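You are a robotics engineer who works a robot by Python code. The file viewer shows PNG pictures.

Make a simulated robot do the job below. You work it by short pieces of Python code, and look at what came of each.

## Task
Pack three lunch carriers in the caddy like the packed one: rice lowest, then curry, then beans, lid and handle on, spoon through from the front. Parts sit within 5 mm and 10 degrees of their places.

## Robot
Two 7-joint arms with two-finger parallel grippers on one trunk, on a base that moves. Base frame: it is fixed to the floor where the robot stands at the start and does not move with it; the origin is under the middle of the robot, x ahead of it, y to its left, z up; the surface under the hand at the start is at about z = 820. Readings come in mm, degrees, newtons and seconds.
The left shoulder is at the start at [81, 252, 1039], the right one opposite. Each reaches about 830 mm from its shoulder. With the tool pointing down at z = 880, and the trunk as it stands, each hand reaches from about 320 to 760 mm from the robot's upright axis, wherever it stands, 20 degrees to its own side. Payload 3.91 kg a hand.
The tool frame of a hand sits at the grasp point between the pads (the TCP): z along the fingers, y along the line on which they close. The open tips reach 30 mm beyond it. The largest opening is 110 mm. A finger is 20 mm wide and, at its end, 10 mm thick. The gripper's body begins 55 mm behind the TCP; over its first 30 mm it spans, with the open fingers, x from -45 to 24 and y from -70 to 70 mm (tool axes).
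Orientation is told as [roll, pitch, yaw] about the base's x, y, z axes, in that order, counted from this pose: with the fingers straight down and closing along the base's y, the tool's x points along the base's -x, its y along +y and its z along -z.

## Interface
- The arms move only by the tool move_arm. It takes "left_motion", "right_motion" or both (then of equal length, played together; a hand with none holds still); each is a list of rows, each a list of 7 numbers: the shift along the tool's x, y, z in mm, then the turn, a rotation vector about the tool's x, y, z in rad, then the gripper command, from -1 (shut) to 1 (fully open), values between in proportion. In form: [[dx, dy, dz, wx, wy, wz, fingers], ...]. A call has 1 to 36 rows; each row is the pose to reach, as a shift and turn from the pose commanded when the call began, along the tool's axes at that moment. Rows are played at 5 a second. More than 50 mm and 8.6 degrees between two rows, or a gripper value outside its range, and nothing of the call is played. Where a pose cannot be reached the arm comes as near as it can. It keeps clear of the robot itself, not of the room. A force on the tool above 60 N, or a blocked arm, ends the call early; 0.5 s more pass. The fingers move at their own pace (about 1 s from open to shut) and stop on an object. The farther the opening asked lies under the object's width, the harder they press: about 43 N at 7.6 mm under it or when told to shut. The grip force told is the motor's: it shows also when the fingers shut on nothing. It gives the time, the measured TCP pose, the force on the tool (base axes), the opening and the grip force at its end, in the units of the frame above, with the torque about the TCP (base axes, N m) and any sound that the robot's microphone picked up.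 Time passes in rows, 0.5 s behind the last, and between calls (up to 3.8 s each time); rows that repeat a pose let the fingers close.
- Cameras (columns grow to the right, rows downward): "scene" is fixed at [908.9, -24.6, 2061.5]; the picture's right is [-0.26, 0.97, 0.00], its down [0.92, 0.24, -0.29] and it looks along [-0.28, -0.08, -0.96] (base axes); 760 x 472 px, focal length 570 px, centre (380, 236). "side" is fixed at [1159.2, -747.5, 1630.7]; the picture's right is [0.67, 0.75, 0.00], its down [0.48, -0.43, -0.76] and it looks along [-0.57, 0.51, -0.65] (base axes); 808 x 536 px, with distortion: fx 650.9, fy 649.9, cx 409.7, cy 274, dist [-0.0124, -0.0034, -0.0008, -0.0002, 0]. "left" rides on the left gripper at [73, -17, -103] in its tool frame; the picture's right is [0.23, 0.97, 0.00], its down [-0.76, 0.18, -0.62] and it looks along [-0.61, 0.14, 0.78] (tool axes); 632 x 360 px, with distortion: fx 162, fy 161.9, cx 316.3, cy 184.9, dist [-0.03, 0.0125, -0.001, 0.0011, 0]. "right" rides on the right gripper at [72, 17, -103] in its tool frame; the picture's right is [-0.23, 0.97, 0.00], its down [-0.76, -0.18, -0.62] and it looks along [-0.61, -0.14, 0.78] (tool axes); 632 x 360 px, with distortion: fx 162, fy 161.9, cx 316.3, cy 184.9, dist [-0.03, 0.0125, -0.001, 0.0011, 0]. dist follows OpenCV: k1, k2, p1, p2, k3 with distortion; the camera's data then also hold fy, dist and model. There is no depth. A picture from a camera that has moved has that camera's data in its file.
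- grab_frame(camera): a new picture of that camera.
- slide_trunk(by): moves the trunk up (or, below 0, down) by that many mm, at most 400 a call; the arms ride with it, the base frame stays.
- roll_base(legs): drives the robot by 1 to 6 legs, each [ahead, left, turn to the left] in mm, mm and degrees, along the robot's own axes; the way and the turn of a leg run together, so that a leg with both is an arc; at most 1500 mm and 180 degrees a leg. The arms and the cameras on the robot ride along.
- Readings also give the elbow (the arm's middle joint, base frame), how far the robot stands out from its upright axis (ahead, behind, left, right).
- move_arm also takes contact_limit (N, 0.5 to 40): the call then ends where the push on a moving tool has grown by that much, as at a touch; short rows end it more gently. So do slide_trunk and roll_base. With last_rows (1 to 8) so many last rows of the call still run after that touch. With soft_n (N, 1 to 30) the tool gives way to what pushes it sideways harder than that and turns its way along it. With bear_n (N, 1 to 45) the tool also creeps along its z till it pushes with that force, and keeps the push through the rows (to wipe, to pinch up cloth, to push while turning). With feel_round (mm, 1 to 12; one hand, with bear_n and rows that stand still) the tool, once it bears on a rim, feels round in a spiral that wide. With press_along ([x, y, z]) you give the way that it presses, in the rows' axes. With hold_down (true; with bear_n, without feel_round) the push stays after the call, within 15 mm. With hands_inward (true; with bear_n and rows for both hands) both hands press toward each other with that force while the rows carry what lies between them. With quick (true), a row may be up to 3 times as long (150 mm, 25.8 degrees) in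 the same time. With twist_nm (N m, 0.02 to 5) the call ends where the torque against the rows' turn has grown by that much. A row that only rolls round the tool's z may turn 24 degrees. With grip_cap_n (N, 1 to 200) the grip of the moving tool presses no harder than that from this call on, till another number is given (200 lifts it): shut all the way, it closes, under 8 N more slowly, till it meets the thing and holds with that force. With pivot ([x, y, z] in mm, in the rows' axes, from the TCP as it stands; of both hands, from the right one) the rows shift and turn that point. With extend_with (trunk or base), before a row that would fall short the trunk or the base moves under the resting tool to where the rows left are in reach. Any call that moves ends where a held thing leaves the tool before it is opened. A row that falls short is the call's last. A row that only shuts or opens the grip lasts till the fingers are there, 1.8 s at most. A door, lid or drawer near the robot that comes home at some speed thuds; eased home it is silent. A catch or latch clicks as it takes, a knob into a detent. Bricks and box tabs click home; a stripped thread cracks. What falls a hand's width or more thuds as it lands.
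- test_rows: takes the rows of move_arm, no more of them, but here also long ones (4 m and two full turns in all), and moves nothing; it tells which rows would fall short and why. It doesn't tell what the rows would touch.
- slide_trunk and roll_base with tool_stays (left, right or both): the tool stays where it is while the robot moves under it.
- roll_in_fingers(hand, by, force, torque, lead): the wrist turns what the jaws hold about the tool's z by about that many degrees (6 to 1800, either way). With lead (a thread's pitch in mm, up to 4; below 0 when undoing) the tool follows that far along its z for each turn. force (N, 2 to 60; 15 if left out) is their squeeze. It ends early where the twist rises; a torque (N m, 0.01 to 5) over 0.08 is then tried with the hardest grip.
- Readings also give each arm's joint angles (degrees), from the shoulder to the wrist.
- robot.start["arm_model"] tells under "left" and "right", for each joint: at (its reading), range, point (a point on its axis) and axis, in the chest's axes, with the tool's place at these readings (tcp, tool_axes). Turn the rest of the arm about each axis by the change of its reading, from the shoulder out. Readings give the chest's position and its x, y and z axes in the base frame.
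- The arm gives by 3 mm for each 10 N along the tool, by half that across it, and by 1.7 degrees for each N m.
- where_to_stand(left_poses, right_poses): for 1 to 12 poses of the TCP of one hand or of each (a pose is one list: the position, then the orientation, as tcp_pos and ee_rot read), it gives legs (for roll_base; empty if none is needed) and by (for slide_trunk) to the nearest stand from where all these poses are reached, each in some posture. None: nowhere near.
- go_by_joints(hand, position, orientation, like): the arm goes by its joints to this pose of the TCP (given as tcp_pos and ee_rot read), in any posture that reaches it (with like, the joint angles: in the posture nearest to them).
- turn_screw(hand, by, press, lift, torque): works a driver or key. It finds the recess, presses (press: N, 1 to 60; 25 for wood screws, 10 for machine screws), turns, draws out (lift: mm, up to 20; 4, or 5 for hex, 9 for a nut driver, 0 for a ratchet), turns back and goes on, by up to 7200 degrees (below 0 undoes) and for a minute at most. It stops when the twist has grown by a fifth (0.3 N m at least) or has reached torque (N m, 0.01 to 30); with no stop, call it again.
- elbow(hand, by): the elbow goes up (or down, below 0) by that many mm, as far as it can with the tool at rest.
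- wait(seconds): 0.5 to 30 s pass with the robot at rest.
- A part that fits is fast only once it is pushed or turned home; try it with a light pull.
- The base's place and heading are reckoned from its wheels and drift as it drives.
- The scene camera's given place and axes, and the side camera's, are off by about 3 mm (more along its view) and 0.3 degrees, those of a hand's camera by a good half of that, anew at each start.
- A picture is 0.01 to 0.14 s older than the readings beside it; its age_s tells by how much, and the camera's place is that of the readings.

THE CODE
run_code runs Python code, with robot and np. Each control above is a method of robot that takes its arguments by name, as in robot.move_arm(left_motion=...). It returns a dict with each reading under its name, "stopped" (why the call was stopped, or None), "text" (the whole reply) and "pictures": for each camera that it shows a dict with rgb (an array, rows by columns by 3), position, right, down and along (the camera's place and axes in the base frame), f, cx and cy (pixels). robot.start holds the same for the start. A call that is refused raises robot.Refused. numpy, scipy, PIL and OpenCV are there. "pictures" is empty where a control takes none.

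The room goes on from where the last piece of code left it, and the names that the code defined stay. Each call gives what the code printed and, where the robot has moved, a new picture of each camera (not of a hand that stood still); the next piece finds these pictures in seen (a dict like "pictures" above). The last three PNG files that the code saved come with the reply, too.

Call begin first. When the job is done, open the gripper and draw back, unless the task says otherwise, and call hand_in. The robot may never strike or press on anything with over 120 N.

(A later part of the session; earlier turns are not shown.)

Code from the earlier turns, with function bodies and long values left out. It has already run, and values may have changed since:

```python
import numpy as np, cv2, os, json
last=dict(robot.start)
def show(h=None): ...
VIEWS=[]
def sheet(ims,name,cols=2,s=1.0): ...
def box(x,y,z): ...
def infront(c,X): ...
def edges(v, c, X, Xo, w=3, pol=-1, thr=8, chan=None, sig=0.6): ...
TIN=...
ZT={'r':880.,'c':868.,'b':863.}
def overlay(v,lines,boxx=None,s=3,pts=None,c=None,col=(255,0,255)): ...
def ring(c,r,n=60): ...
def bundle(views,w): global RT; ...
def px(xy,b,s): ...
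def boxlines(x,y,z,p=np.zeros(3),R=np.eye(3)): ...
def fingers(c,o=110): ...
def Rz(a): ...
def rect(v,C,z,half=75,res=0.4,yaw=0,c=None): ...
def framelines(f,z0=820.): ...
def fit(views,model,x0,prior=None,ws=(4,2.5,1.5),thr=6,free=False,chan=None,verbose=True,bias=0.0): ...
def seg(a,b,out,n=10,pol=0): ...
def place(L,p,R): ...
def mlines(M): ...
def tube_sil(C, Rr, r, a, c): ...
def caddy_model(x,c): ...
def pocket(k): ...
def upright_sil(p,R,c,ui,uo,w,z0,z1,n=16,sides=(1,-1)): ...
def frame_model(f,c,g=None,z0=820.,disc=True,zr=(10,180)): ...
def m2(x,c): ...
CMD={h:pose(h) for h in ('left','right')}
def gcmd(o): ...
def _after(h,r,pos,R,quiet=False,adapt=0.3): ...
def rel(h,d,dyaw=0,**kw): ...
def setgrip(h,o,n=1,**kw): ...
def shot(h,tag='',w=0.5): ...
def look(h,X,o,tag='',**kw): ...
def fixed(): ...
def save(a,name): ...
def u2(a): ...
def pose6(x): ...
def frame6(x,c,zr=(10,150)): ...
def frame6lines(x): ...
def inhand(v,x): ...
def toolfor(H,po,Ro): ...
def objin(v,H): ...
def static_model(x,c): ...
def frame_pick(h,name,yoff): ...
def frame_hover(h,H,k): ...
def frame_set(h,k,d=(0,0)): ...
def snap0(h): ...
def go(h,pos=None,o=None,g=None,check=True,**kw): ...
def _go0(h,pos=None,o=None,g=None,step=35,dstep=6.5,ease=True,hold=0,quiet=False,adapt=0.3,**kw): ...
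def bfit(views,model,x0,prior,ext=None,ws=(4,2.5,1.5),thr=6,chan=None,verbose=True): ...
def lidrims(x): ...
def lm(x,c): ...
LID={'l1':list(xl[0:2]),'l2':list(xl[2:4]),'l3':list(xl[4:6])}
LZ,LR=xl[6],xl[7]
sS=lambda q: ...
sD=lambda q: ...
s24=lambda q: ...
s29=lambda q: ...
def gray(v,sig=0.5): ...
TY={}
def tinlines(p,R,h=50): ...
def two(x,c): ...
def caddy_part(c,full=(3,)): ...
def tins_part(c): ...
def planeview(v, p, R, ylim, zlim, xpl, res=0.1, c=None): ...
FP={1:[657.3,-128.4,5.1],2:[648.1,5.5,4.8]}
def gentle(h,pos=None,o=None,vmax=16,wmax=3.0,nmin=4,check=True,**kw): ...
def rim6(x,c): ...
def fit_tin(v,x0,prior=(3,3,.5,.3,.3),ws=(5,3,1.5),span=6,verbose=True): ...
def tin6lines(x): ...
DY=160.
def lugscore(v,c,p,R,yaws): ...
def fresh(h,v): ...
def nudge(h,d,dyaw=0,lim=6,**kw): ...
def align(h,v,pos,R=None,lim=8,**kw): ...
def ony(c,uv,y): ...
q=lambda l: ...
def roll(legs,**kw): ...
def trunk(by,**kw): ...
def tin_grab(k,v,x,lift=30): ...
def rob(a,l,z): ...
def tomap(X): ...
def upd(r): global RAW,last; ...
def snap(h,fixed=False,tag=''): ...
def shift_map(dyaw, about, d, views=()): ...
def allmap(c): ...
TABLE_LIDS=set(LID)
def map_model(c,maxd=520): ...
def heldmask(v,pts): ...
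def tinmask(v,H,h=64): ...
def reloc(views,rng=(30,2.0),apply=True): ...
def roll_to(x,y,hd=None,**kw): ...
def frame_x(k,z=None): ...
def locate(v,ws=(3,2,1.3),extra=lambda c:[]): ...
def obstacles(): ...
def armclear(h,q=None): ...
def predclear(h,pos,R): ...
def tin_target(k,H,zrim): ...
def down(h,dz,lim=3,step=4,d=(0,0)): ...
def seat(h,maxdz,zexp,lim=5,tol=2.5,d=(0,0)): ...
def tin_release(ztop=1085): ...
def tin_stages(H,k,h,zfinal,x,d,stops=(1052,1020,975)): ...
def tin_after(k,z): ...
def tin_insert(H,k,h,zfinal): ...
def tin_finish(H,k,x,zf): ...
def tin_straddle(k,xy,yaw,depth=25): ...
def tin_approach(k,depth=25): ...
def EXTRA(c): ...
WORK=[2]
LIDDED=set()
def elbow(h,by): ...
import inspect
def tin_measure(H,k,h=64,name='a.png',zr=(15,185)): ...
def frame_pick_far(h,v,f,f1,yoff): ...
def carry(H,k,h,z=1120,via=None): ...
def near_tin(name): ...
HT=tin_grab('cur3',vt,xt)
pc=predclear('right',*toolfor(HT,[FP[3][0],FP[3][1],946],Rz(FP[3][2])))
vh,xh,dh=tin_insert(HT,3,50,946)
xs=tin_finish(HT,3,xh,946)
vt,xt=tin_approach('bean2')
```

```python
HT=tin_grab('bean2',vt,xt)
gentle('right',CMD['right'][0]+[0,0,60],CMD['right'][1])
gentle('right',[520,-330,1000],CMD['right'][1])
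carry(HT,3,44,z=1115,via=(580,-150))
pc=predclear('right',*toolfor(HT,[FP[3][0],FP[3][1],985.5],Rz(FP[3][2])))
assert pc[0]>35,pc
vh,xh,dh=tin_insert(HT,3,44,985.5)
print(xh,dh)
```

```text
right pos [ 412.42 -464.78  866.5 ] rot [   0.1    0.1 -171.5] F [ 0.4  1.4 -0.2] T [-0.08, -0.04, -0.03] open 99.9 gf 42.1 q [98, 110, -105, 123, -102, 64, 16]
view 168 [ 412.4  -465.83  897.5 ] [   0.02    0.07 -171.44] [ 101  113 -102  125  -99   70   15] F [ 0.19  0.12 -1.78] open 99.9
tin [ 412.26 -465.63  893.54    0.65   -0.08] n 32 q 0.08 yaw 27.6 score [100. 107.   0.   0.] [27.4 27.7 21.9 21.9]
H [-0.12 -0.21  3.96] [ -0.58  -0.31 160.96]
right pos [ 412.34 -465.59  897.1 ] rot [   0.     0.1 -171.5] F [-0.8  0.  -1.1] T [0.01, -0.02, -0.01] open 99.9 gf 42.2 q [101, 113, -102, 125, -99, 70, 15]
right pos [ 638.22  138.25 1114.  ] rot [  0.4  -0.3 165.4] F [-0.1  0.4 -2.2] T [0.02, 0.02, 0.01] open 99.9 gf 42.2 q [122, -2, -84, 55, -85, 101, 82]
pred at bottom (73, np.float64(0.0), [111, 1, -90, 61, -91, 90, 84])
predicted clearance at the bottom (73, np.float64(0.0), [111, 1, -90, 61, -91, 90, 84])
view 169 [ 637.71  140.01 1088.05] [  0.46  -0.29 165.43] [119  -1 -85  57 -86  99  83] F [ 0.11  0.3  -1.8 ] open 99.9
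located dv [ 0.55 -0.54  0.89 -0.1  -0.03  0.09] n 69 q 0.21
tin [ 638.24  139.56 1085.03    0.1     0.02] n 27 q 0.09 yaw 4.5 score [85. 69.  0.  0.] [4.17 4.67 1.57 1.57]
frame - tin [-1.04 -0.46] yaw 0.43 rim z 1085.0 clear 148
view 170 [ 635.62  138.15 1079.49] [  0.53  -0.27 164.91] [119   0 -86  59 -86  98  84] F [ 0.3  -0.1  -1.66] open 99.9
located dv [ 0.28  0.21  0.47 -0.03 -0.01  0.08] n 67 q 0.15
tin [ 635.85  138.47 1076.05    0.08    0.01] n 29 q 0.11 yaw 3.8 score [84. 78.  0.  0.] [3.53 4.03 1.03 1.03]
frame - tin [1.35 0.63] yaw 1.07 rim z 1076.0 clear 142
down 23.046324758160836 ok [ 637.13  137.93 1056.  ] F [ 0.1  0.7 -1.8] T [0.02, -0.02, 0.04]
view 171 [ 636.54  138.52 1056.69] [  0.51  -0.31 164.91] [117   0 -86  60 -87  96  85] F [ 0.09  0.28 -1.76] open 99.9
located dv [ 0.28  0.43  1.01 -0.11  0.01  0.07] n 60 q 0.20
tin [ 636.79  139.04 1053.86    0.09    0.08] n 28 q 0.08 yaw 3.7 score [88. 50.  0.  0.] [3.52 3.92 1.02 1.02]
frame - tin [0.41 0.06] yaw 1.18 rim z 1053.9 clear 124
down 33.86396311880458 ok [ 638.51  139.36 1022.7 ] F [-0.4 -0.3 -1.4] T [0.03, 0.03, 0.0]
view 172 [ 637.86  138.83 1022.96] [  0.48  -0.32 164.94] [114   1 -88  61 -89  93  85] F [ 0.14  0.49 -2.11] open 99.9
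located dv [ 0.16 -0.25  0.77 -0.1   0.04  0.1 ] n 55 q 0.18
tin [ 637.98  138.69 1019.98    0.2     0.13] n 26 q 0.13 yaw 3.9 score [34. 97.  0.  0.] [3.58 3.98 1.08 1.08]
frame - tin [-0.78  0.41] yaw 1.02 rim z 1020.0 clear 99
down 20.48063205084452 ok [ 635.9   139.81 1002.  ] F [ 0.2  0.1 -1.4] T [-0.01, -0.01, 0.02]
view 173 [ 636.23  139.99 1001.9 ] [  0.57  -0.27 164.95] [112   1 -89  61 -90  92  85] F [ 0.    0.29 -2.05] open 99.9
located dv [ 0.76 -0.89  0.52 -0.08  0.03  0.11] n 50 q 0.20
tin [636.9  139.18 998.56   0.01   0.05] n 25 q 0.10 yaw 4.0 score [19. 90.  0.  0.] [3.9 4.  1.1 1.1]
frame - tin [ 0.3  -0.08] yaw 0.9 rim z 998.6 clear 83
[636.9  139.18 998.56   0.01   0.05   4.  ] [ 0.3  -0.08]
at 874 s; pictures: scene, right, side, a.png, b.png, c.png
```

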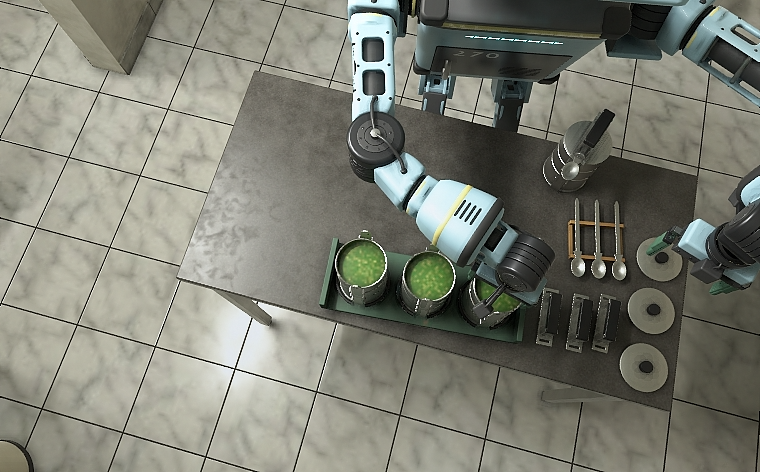

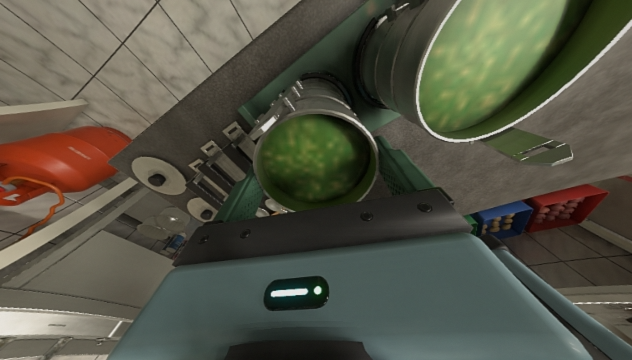

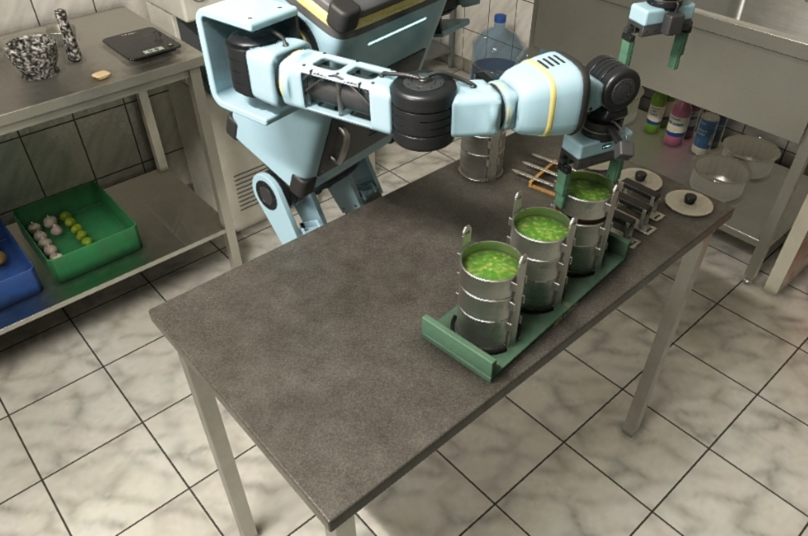

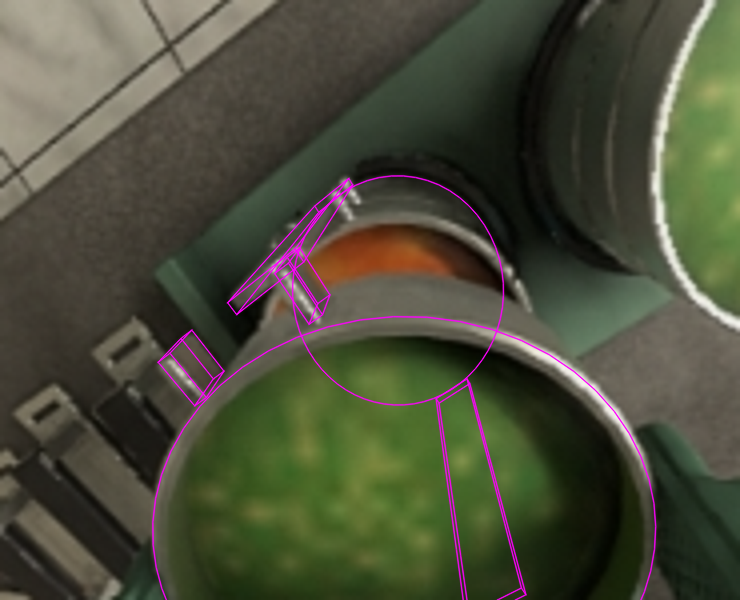

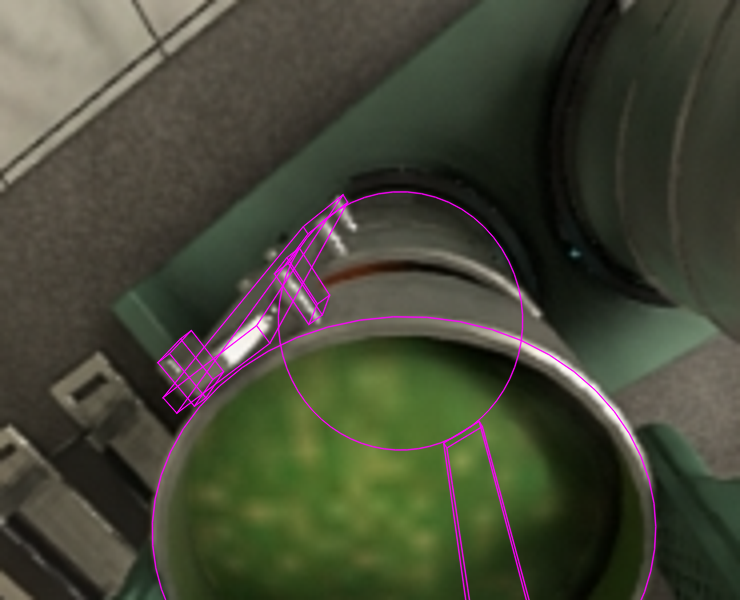

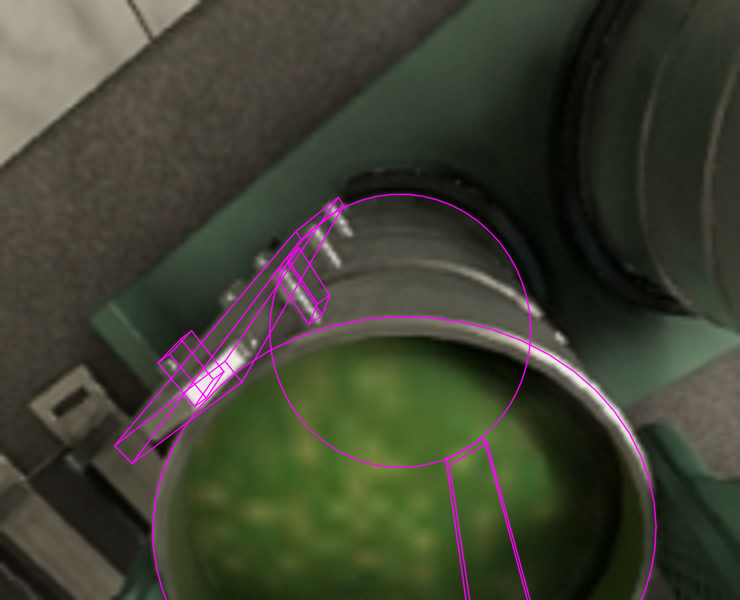

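```python
xs=tin_finish(HT,3,xh,985.5);print(xs)
go('right',[CMD['right'][0][0],CMD['right'][0][1],1125],CMD['right'][1])
go('right',[580,-380,1125],[0,0,172],step=30)
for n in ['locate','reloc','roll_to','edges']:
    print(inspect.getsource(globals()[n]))
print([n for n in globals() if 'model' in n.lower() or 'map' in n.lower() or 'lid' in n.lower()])
print(LID,LZ,LR,TABLE_LIDS,LIDDED)
```

```text
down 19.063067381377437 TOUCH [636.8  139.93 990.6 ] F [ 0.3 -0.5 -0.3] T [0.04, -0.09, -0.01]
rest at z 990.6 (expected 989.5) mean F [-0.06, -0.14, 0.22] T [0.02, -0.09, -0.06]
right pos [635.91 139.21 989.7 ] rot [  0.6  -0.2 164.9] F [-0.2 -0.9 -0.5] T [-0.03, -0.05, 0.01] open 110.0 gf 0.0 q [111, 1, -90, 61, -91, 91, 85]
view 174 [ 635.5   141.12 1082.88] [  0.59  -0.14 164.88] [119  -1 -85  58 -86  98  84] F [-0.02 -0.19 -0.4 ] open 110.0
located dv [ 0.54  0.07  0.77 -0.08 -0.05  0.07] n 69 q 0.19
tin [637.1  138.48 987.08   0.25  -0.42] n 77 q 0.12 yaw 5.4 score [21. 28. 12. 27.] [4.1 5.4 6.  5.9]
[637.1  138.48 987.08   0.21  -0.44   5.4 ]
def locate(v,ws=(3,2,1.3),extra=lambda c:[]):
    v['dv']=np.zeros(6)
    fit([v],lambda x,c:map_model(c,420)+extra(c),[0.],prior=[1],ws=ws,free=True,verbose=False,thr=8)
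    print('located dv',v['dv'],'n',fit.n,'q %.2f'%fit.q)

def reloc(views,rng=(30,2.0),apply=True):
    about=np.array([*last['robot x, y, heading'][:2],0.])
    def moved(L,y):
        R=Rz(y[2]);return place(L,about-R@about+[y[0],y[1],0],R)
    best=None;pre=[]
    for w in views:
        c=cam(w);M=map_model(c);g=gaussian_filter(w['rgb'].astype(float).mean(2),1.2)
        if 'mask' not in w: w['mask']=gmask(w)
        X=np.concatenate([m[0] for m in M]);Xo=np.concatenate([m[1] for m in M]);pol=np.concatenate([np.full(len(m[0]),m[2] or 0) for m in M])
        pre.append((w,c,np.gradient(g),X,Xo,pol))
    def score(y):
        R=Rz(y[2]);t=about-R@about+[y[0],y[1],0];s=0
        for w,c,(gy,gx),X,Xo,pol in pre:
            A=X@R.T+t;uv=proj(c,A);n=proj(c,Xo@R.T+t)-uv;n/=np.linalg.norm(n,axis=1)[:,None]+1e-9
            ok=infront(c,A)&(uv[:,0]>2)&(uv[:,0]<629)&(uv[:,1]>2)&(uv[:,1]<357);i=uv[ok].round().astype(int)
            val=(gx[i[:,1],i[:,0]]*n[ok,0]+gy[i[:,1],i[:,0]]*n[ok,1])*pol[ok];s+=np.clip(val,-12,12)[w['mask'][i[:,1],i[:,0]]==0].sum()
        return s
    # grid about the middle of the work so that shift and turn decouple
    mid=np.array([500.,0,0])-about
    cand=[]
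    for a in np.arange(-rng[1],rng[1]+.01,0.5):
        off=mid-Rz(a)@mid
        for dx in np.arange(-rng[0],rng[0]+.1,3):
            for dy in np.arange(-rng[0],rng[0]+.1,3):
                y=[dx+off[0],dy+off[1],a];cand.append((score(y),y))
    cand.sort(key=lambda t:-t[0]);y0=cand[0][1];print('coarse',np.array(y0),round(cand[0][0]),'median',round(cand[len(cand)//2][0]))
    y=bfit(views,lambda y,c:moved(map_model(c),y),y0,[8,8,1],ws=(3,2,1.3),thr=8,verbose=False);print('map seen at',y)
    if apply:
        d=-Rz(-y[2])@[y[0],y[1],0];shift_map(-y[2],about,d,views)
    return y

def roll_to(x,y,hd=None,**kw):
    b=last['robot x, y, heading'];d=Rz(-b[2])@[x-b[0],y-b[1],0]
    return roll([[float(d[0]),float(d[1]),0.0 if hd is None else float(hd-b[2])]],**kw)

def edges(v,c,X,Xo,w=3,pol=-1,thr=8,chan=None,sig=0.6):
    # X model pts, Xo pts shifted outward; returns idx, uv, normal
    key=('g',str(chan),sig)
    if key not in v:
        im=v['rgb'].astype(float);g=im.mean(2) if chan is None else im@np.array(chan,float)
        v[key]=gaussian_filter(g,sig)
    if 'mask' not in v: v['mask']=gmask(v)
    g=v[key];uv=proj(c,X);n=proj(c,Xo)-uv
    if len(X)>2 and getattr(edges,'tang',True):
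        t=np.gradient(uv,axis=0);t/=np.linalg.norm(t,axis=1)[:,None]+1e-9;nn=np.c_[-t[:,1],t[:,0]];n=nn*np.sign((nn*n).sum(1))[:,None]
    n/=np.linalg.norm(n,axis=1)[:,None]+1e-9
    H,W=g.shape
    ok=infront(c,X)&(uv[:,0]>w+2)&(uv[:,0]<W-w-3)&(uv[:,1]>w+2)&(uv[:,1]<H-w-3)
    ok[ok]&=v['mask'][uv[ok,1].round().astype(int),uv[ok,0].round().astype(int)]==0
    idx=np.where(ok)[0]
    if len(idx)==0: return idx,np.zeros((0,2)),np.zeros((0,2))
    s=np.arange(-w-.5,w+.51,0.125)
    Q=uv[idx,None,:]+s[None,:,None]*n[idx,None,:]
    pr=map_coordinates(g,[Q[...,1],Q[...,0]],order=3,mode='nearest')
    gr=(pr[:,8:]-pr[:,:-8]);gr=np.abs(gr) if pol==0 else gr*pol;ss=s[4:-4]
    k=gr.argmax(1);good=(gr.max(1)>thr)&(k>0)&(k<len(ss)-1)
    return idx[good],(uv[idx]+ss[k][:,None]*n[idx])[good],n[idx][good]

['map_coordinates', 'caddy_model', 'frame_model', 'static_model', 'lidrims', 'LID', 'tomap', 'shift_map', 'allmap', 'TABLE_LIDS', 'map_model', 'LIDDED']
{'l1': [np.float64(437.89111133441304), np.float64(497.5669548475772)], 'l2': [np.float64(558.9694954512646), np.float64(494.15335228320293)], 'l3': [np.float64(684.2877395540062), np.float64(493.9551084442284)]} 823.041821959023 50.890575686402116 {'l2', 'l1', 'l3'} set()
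at 890 s; pictures: scene, right, side, c.png
```

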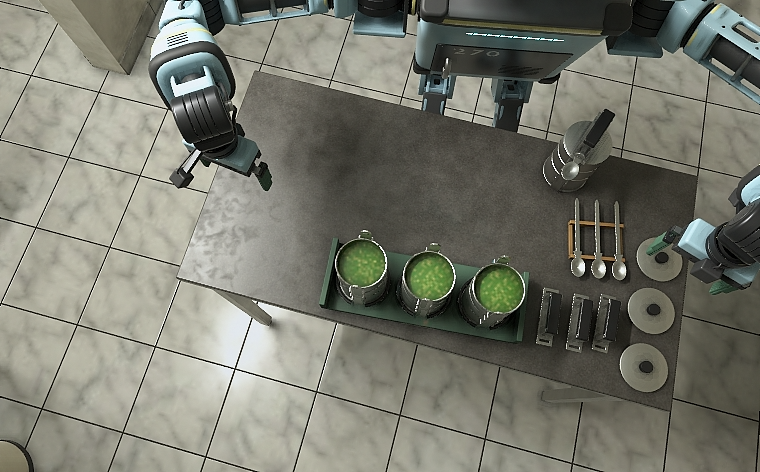

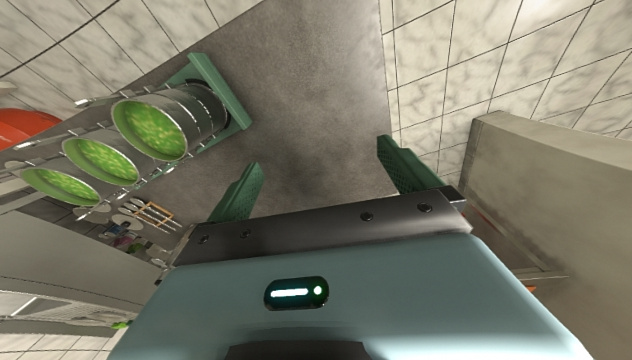

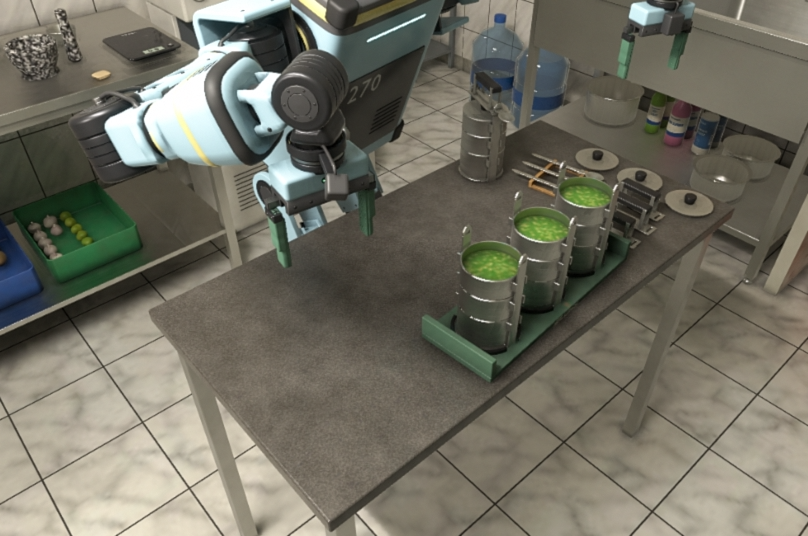

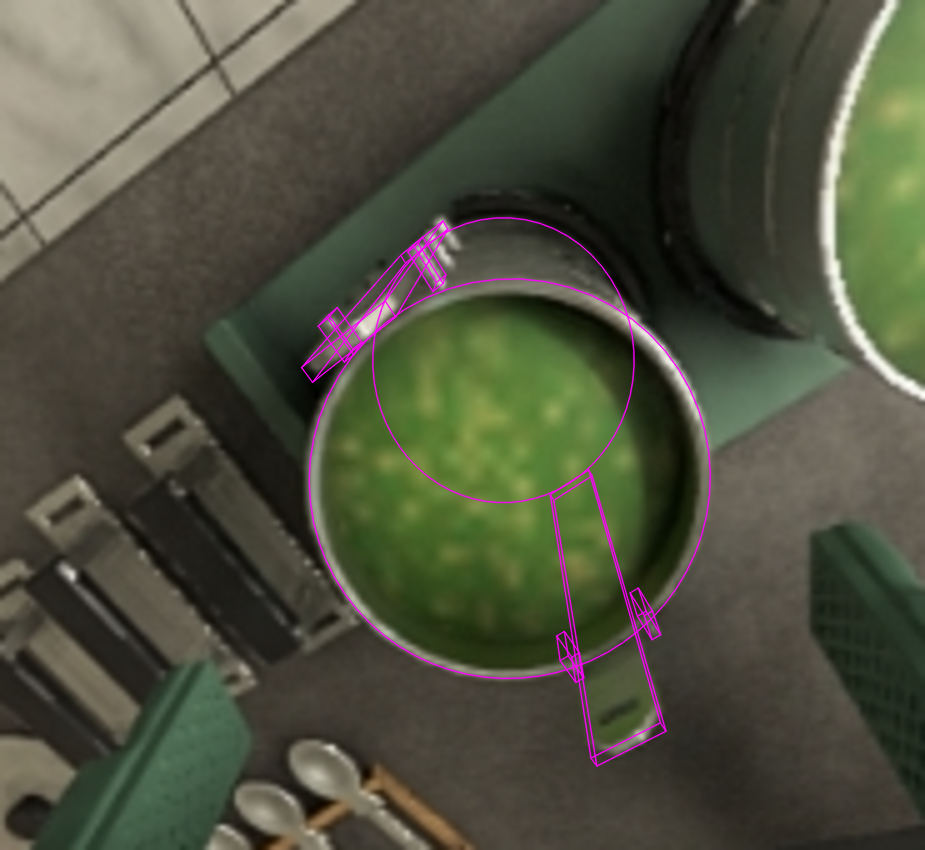

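```python
WORK[:]=[]
for P,o in [([600,440,960],0),([620,335,960],0),([620,335,960],-90),([470,350,960],-90),([560,494,900],0),([438,497,850],0),([684,494,850],0),([470,350,850],-90),([470,350,850],0),([620,335,870],0)]:
    print(P,o,predclear('left',P,[0,0,o]))
show('left');print(last['left_elbow'],last['robot x, y, heading'])
```

```text
[600, 440, 960] 0 (124, np.float64(0.0), [109, 45, -93, 78, 89, -85, 23])
[620, 335, 960] 0 (114, np.float64(0.0), [108, 34, -92, 79, 89, -86, 35])
[620, 335, 960] -90 (114, np.float64(0.0), [109, 34, -93, 79, 89, -85, -55])
[470, 350, 960] -90 (135, np.float64(0.0), [109, 57, -95, 117, 86, -85, -39])
[560, 494, 900] 0 (128, np.float64(0.0), [103, 54, -95, 81, 87, -78, 18])
[438, 497, 850] 0 (146, np.float64(0.0), [99, 71, -101, 105, 80, -69, 26])
[684, 494, 850] 0 (63, np.float64(4.3), [97, 15, -90, 11, 91, -76, -15])
[470, 350, 850] -90 (107, np.float64(0.0), [100, 53, -103, 111, 76, -72, -39])
[470, 350, 850] 0 (107, np.float64(0.0), [95, 54, -97, 111, 74, -75, 50])
[620, 335, 870] 0 (96, np.float64(0.0), [100, 32, -95, 75, 84, -77, 33])
left pos [ 552.49  420.1  1130.  ] rot [  0.1   0.  -20. ] F [-0.5  0.2  0.1] T [-0.02, -0.02, -0.01] open 109.5 gf 0.0 q [124, 50, -87, 89, 98, -103, 10]
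[ 278.44  546.73 1245.7 ] [89.71 19.75  9.8 ]
at 890 s; pictures: none, as the robot has not moved
```

```python
hL='left'
go(hL,[560,420,980],[0,0,0],g=1.0,step=25)
VS=[]
for P,o in [([480,365,890],0),([545,360,910],0),([650,345,915],0),([650,345,915],-45),([630,320,915],-90),([490,330,895],-90),([470,400,890],-90)]:
    if CMD[hL][0][2]<P[2]: go(hL,[*CMD[hL][0][:2],P[2]],CMD[hL][1],step=15)
    go(hL,[P[0],P[1],max(P[2],CMD[hL][0][2])],[0,0,o],step=20)
    w=look(hL,P,[0,0,o],step=15);locate(w);VS.append(w);print('clear',round(armclear(hL)))
sheet([w['rgb'][0:230,100:532] for w in VS[:4]],'a.png',2,2.0)
sheet([w['rgb'][0:230,100:532] for w in VS[4:]],'b.png',2,2.0)
```

```text
view 175 [480.44 366.27 889.28] [ 0.16 -0.   -0.04] [102  56 -98 111  79 -78  47] F [0.11 0.36 0.17] open 109.5
Traceback (most recent call last):
  File "code17", line 9, in fit
    for li,(X,Xo,pol) in enumerate(model(x,c)):
                                   ~~~~~^^^^^
  File "code59", line 5, in <lambda>
    fit([v],lambda x,c:map_model(c,420)+extra(c),[0.],prior=[1],ws=ws,free=True,verbose=False,thr=8)
                       ~~~~~~~~~^^^^^^^
  File "code57", line 11, in map_model
    return L+EXTRA(c)
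             ~~~~~^^^
  File "code75", line 5, in EXTRA
    if k!=WORK[0] and k not in LIDDED and np.linalg.norm(c['position']-S[-1][:3])<330: L.append((circ(S[-1][:3],50.3,48),circ(S[-1][:3],51.3,48),-1))
          ~~~~^^^
IndexError: list index out of range
at 897 s; pictures: scene, left, side
```

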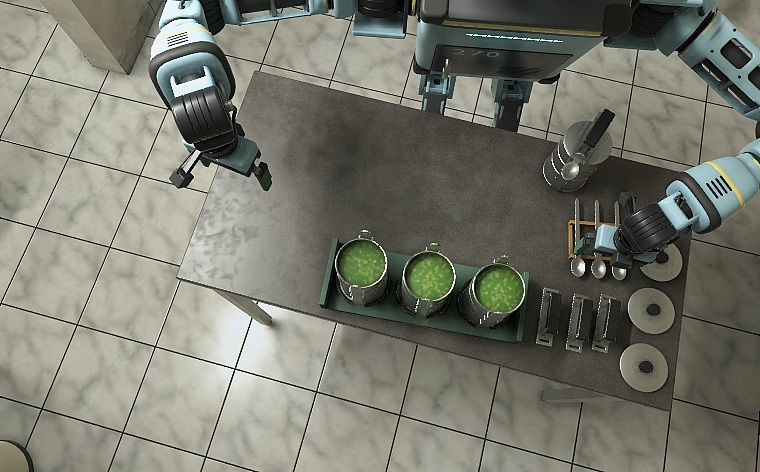

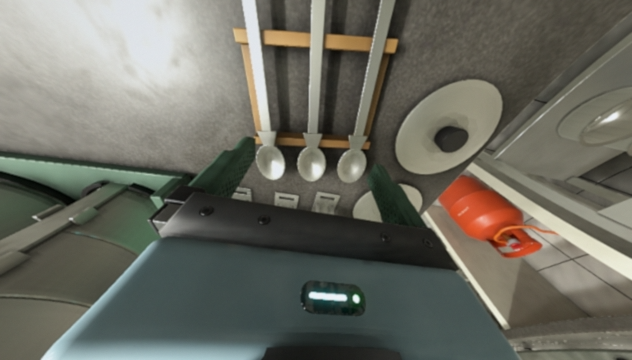

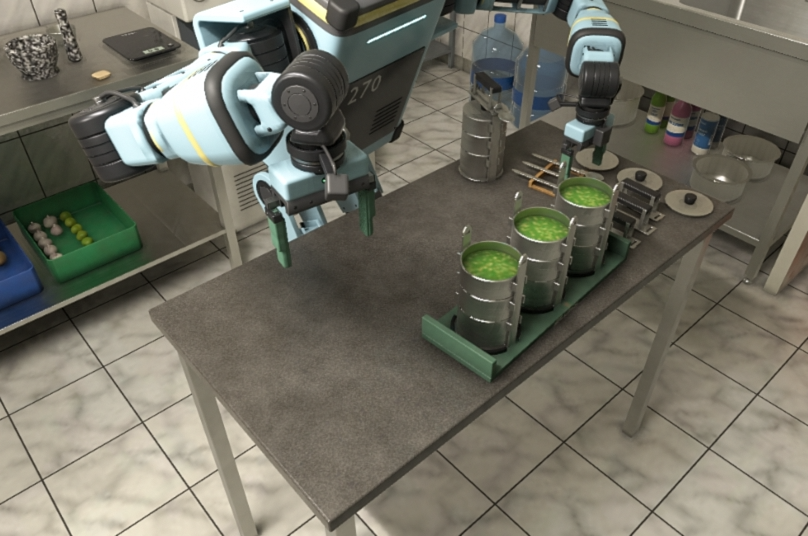

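```python
WORK[:]=[0]
w=VIEWS[175];locate(w);VS=[w]
for P,o in [([545,360,910],0),([650,345,915],0),([650,345,915],-45),([630,320,915],-90),([490,330,895],-90),([470,400,890],-90)]:
    if CMD[hL][0][2]<P[2]-2: go(hL,[*CMD[hL][0][:2],P[2]],CMD[hL][1],step=15)
    go(hL,[P[0],P[1],max(P[2],CMD[hL][0][2])],[0,0,o],step=20)
    w=look(hL,P,[0,0,o],step=15);locate(w);VS.append(w);print('clear',round(armclear(hL)))
sheet([w['rgb'][0:230,100:532] for w in VS[:4]],'a.png',2,2.0)
sheet([w['rgb'][0:230,100:532] for w in VS[4:]],'b.png',2,2.0)
```

```text
located dv [ 0.39 -0.88 -0.29 -0.22 -0.07  0.2 ] n 80 q 0.17
view 176 [544.71 358.92 910.93] [ 0.12  0.04 -0.07] [104  47 -94  98  83 -81  41] F [ 0.   -0.14 -0.05] open 109.5
located dv [ 0.29 -0.   -0.5  -0.17 -0.06  0.18] n 83 q 0.10
clear 120
view 177 [647.37 344.8  914.63] [ 0.15  0.02 -0.07] [105  30 -93  68  87 -82  29] F [ 0.14  0.04 -0.13] open 109.5
located dv [ 1.08 -0.64 -0.4  -0.14 -0.11  0.04] n 77 q 0.13
clear 97
view 178 [650.54 344.37 915.71] [  0.05  -0.24 -44.86] [105  30 -93  68  87 -82 -16] F [-0.03  0.16  0.27] open 109.5
located dv [ 0.16 -0.5  -0.24 -0.1   0.   -0.06] n 64 q 0.12
clear 97
view 179 [630.08 320.36 914.58] [  0.23  -0.14 -89.84] [106  31 -95  76  87 -81 -55] F [-0.2  -0.21  0.01] open 109.5
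located dv [-0.16 -0.46 -0.18 -0.03  0.01  0.  ] n 7 q 0.14
clear 102
view 180 [489.84 330.82 894.78] [  0.18  -0.09 -89.82] [103  50 -98 111  80 -78 -38] F [ 0.19  0.15 -0.18] open 109.5
located dv [-0.32 -1.18 -0.69 -0.09  0.07 -0.06] n 26 q 0.22
clear 120
view 181 [470.16 398.91 890.09] [ -0.14  -0.03 -90.25] [102  60 -98 111  80 -77 -48] F [-0.32 -0.58 -0.21] open 109.5
located dv [ 0.67  0.23 -0.84 -0.03  0.12  0.05] n 93 q 0.08
clear 134
at 916 s; pictures: scene, left, side, a.png, b.png
```

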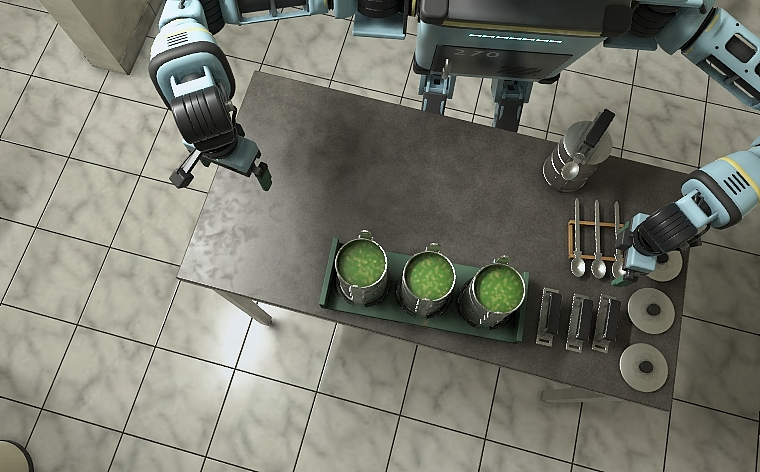

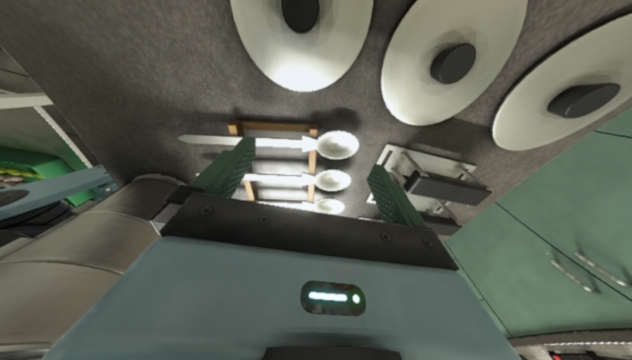

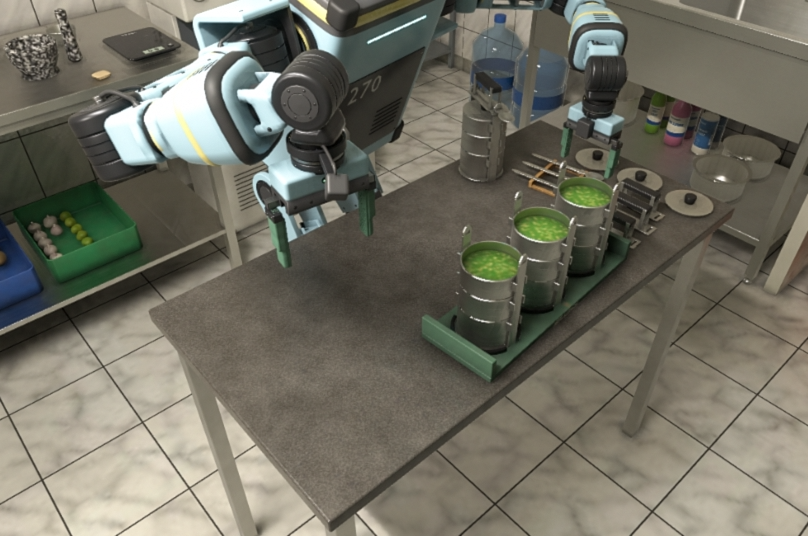

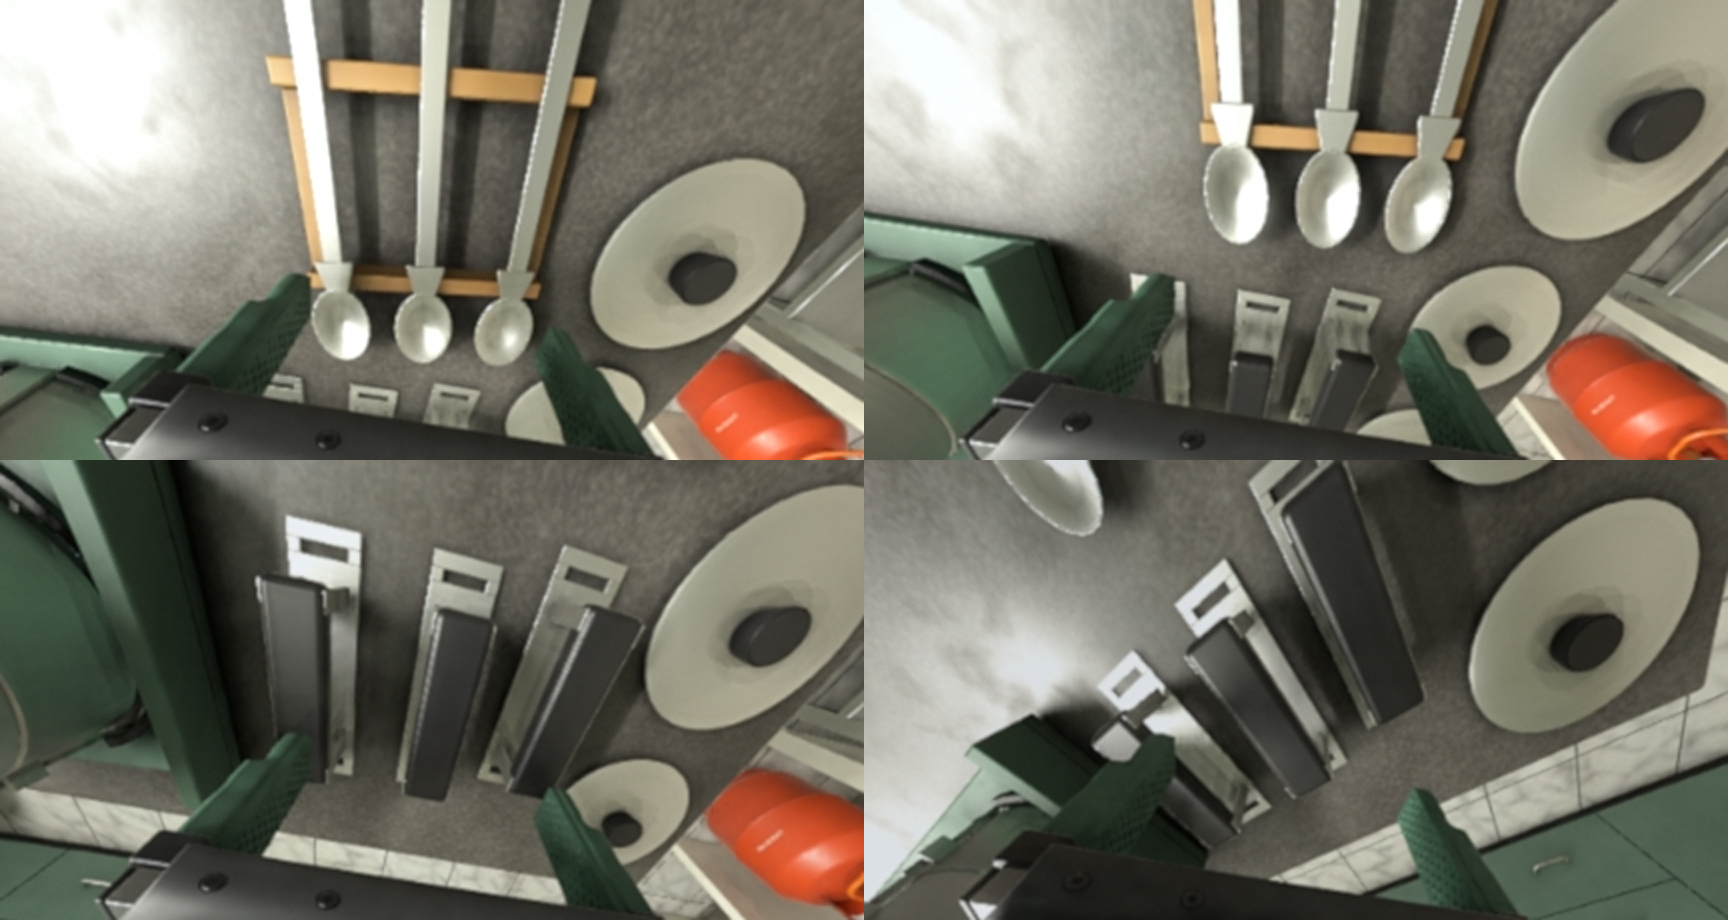

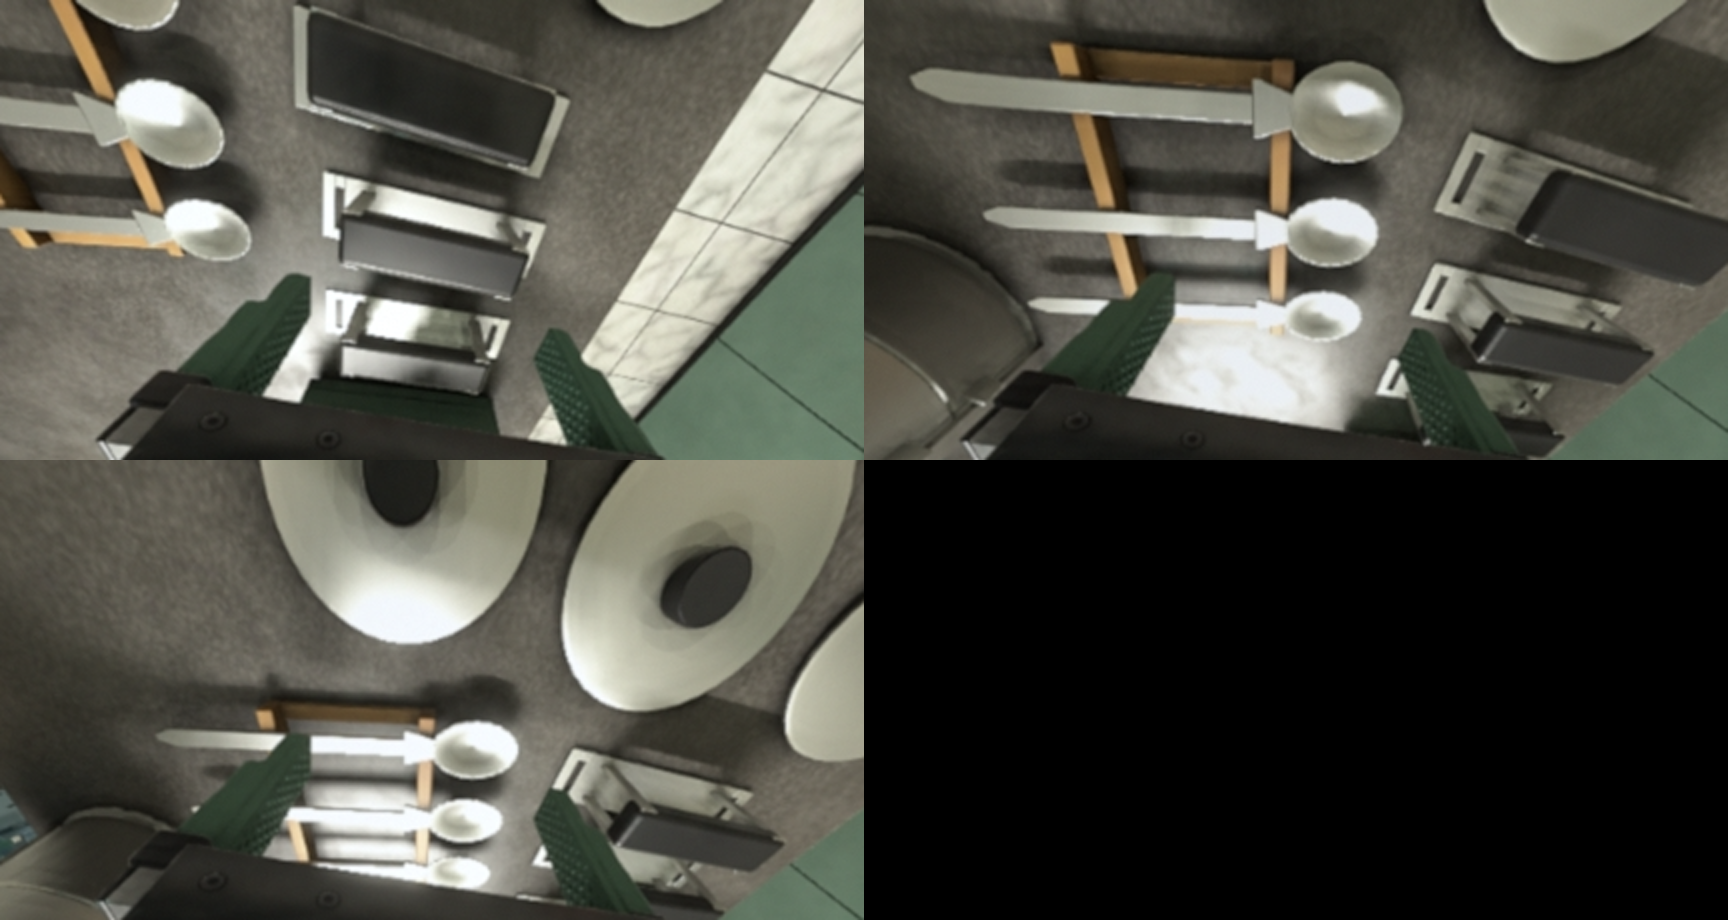

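```python
ims=[]
for i,name,z in [(181,'l2',846),(177,'l3',846),(178,'l3',846),(176,'l1',846),(176,'l2',846),(175,'l1',846)]:
    a=rect(VIEWS[i],LID[name] if not(i==177) else LID['l2'],z,half=30,res=0.15).copy()
    n=a.shape[0];cv2.circle(a,(n//2,n//2),int(11/0.15),(255,0,255),1);cv2.drawMarker(a,(n//2,n//2),(255,0,255))
    ims.append(a)
sheet(ims,'a.png',3)
ims=[]
for i,z in [(177,821),(178,821),(179,821),(180,821)]:
    ims.append(rect(VIEWS[i],(620,335),z,half=105,res=0.3))
sheet(ims,'b.png',2)
ims=[]
for i,z in [(175,838),(176,838),(180,838),(181,838)]:
    ims.append(rect(VIEWS[i],(440,355),z,half=105,res=0.3))
sheet(ims,'c.png',2)
```

```text
at 916 s; pictures: a.png, b.png, c.png
```

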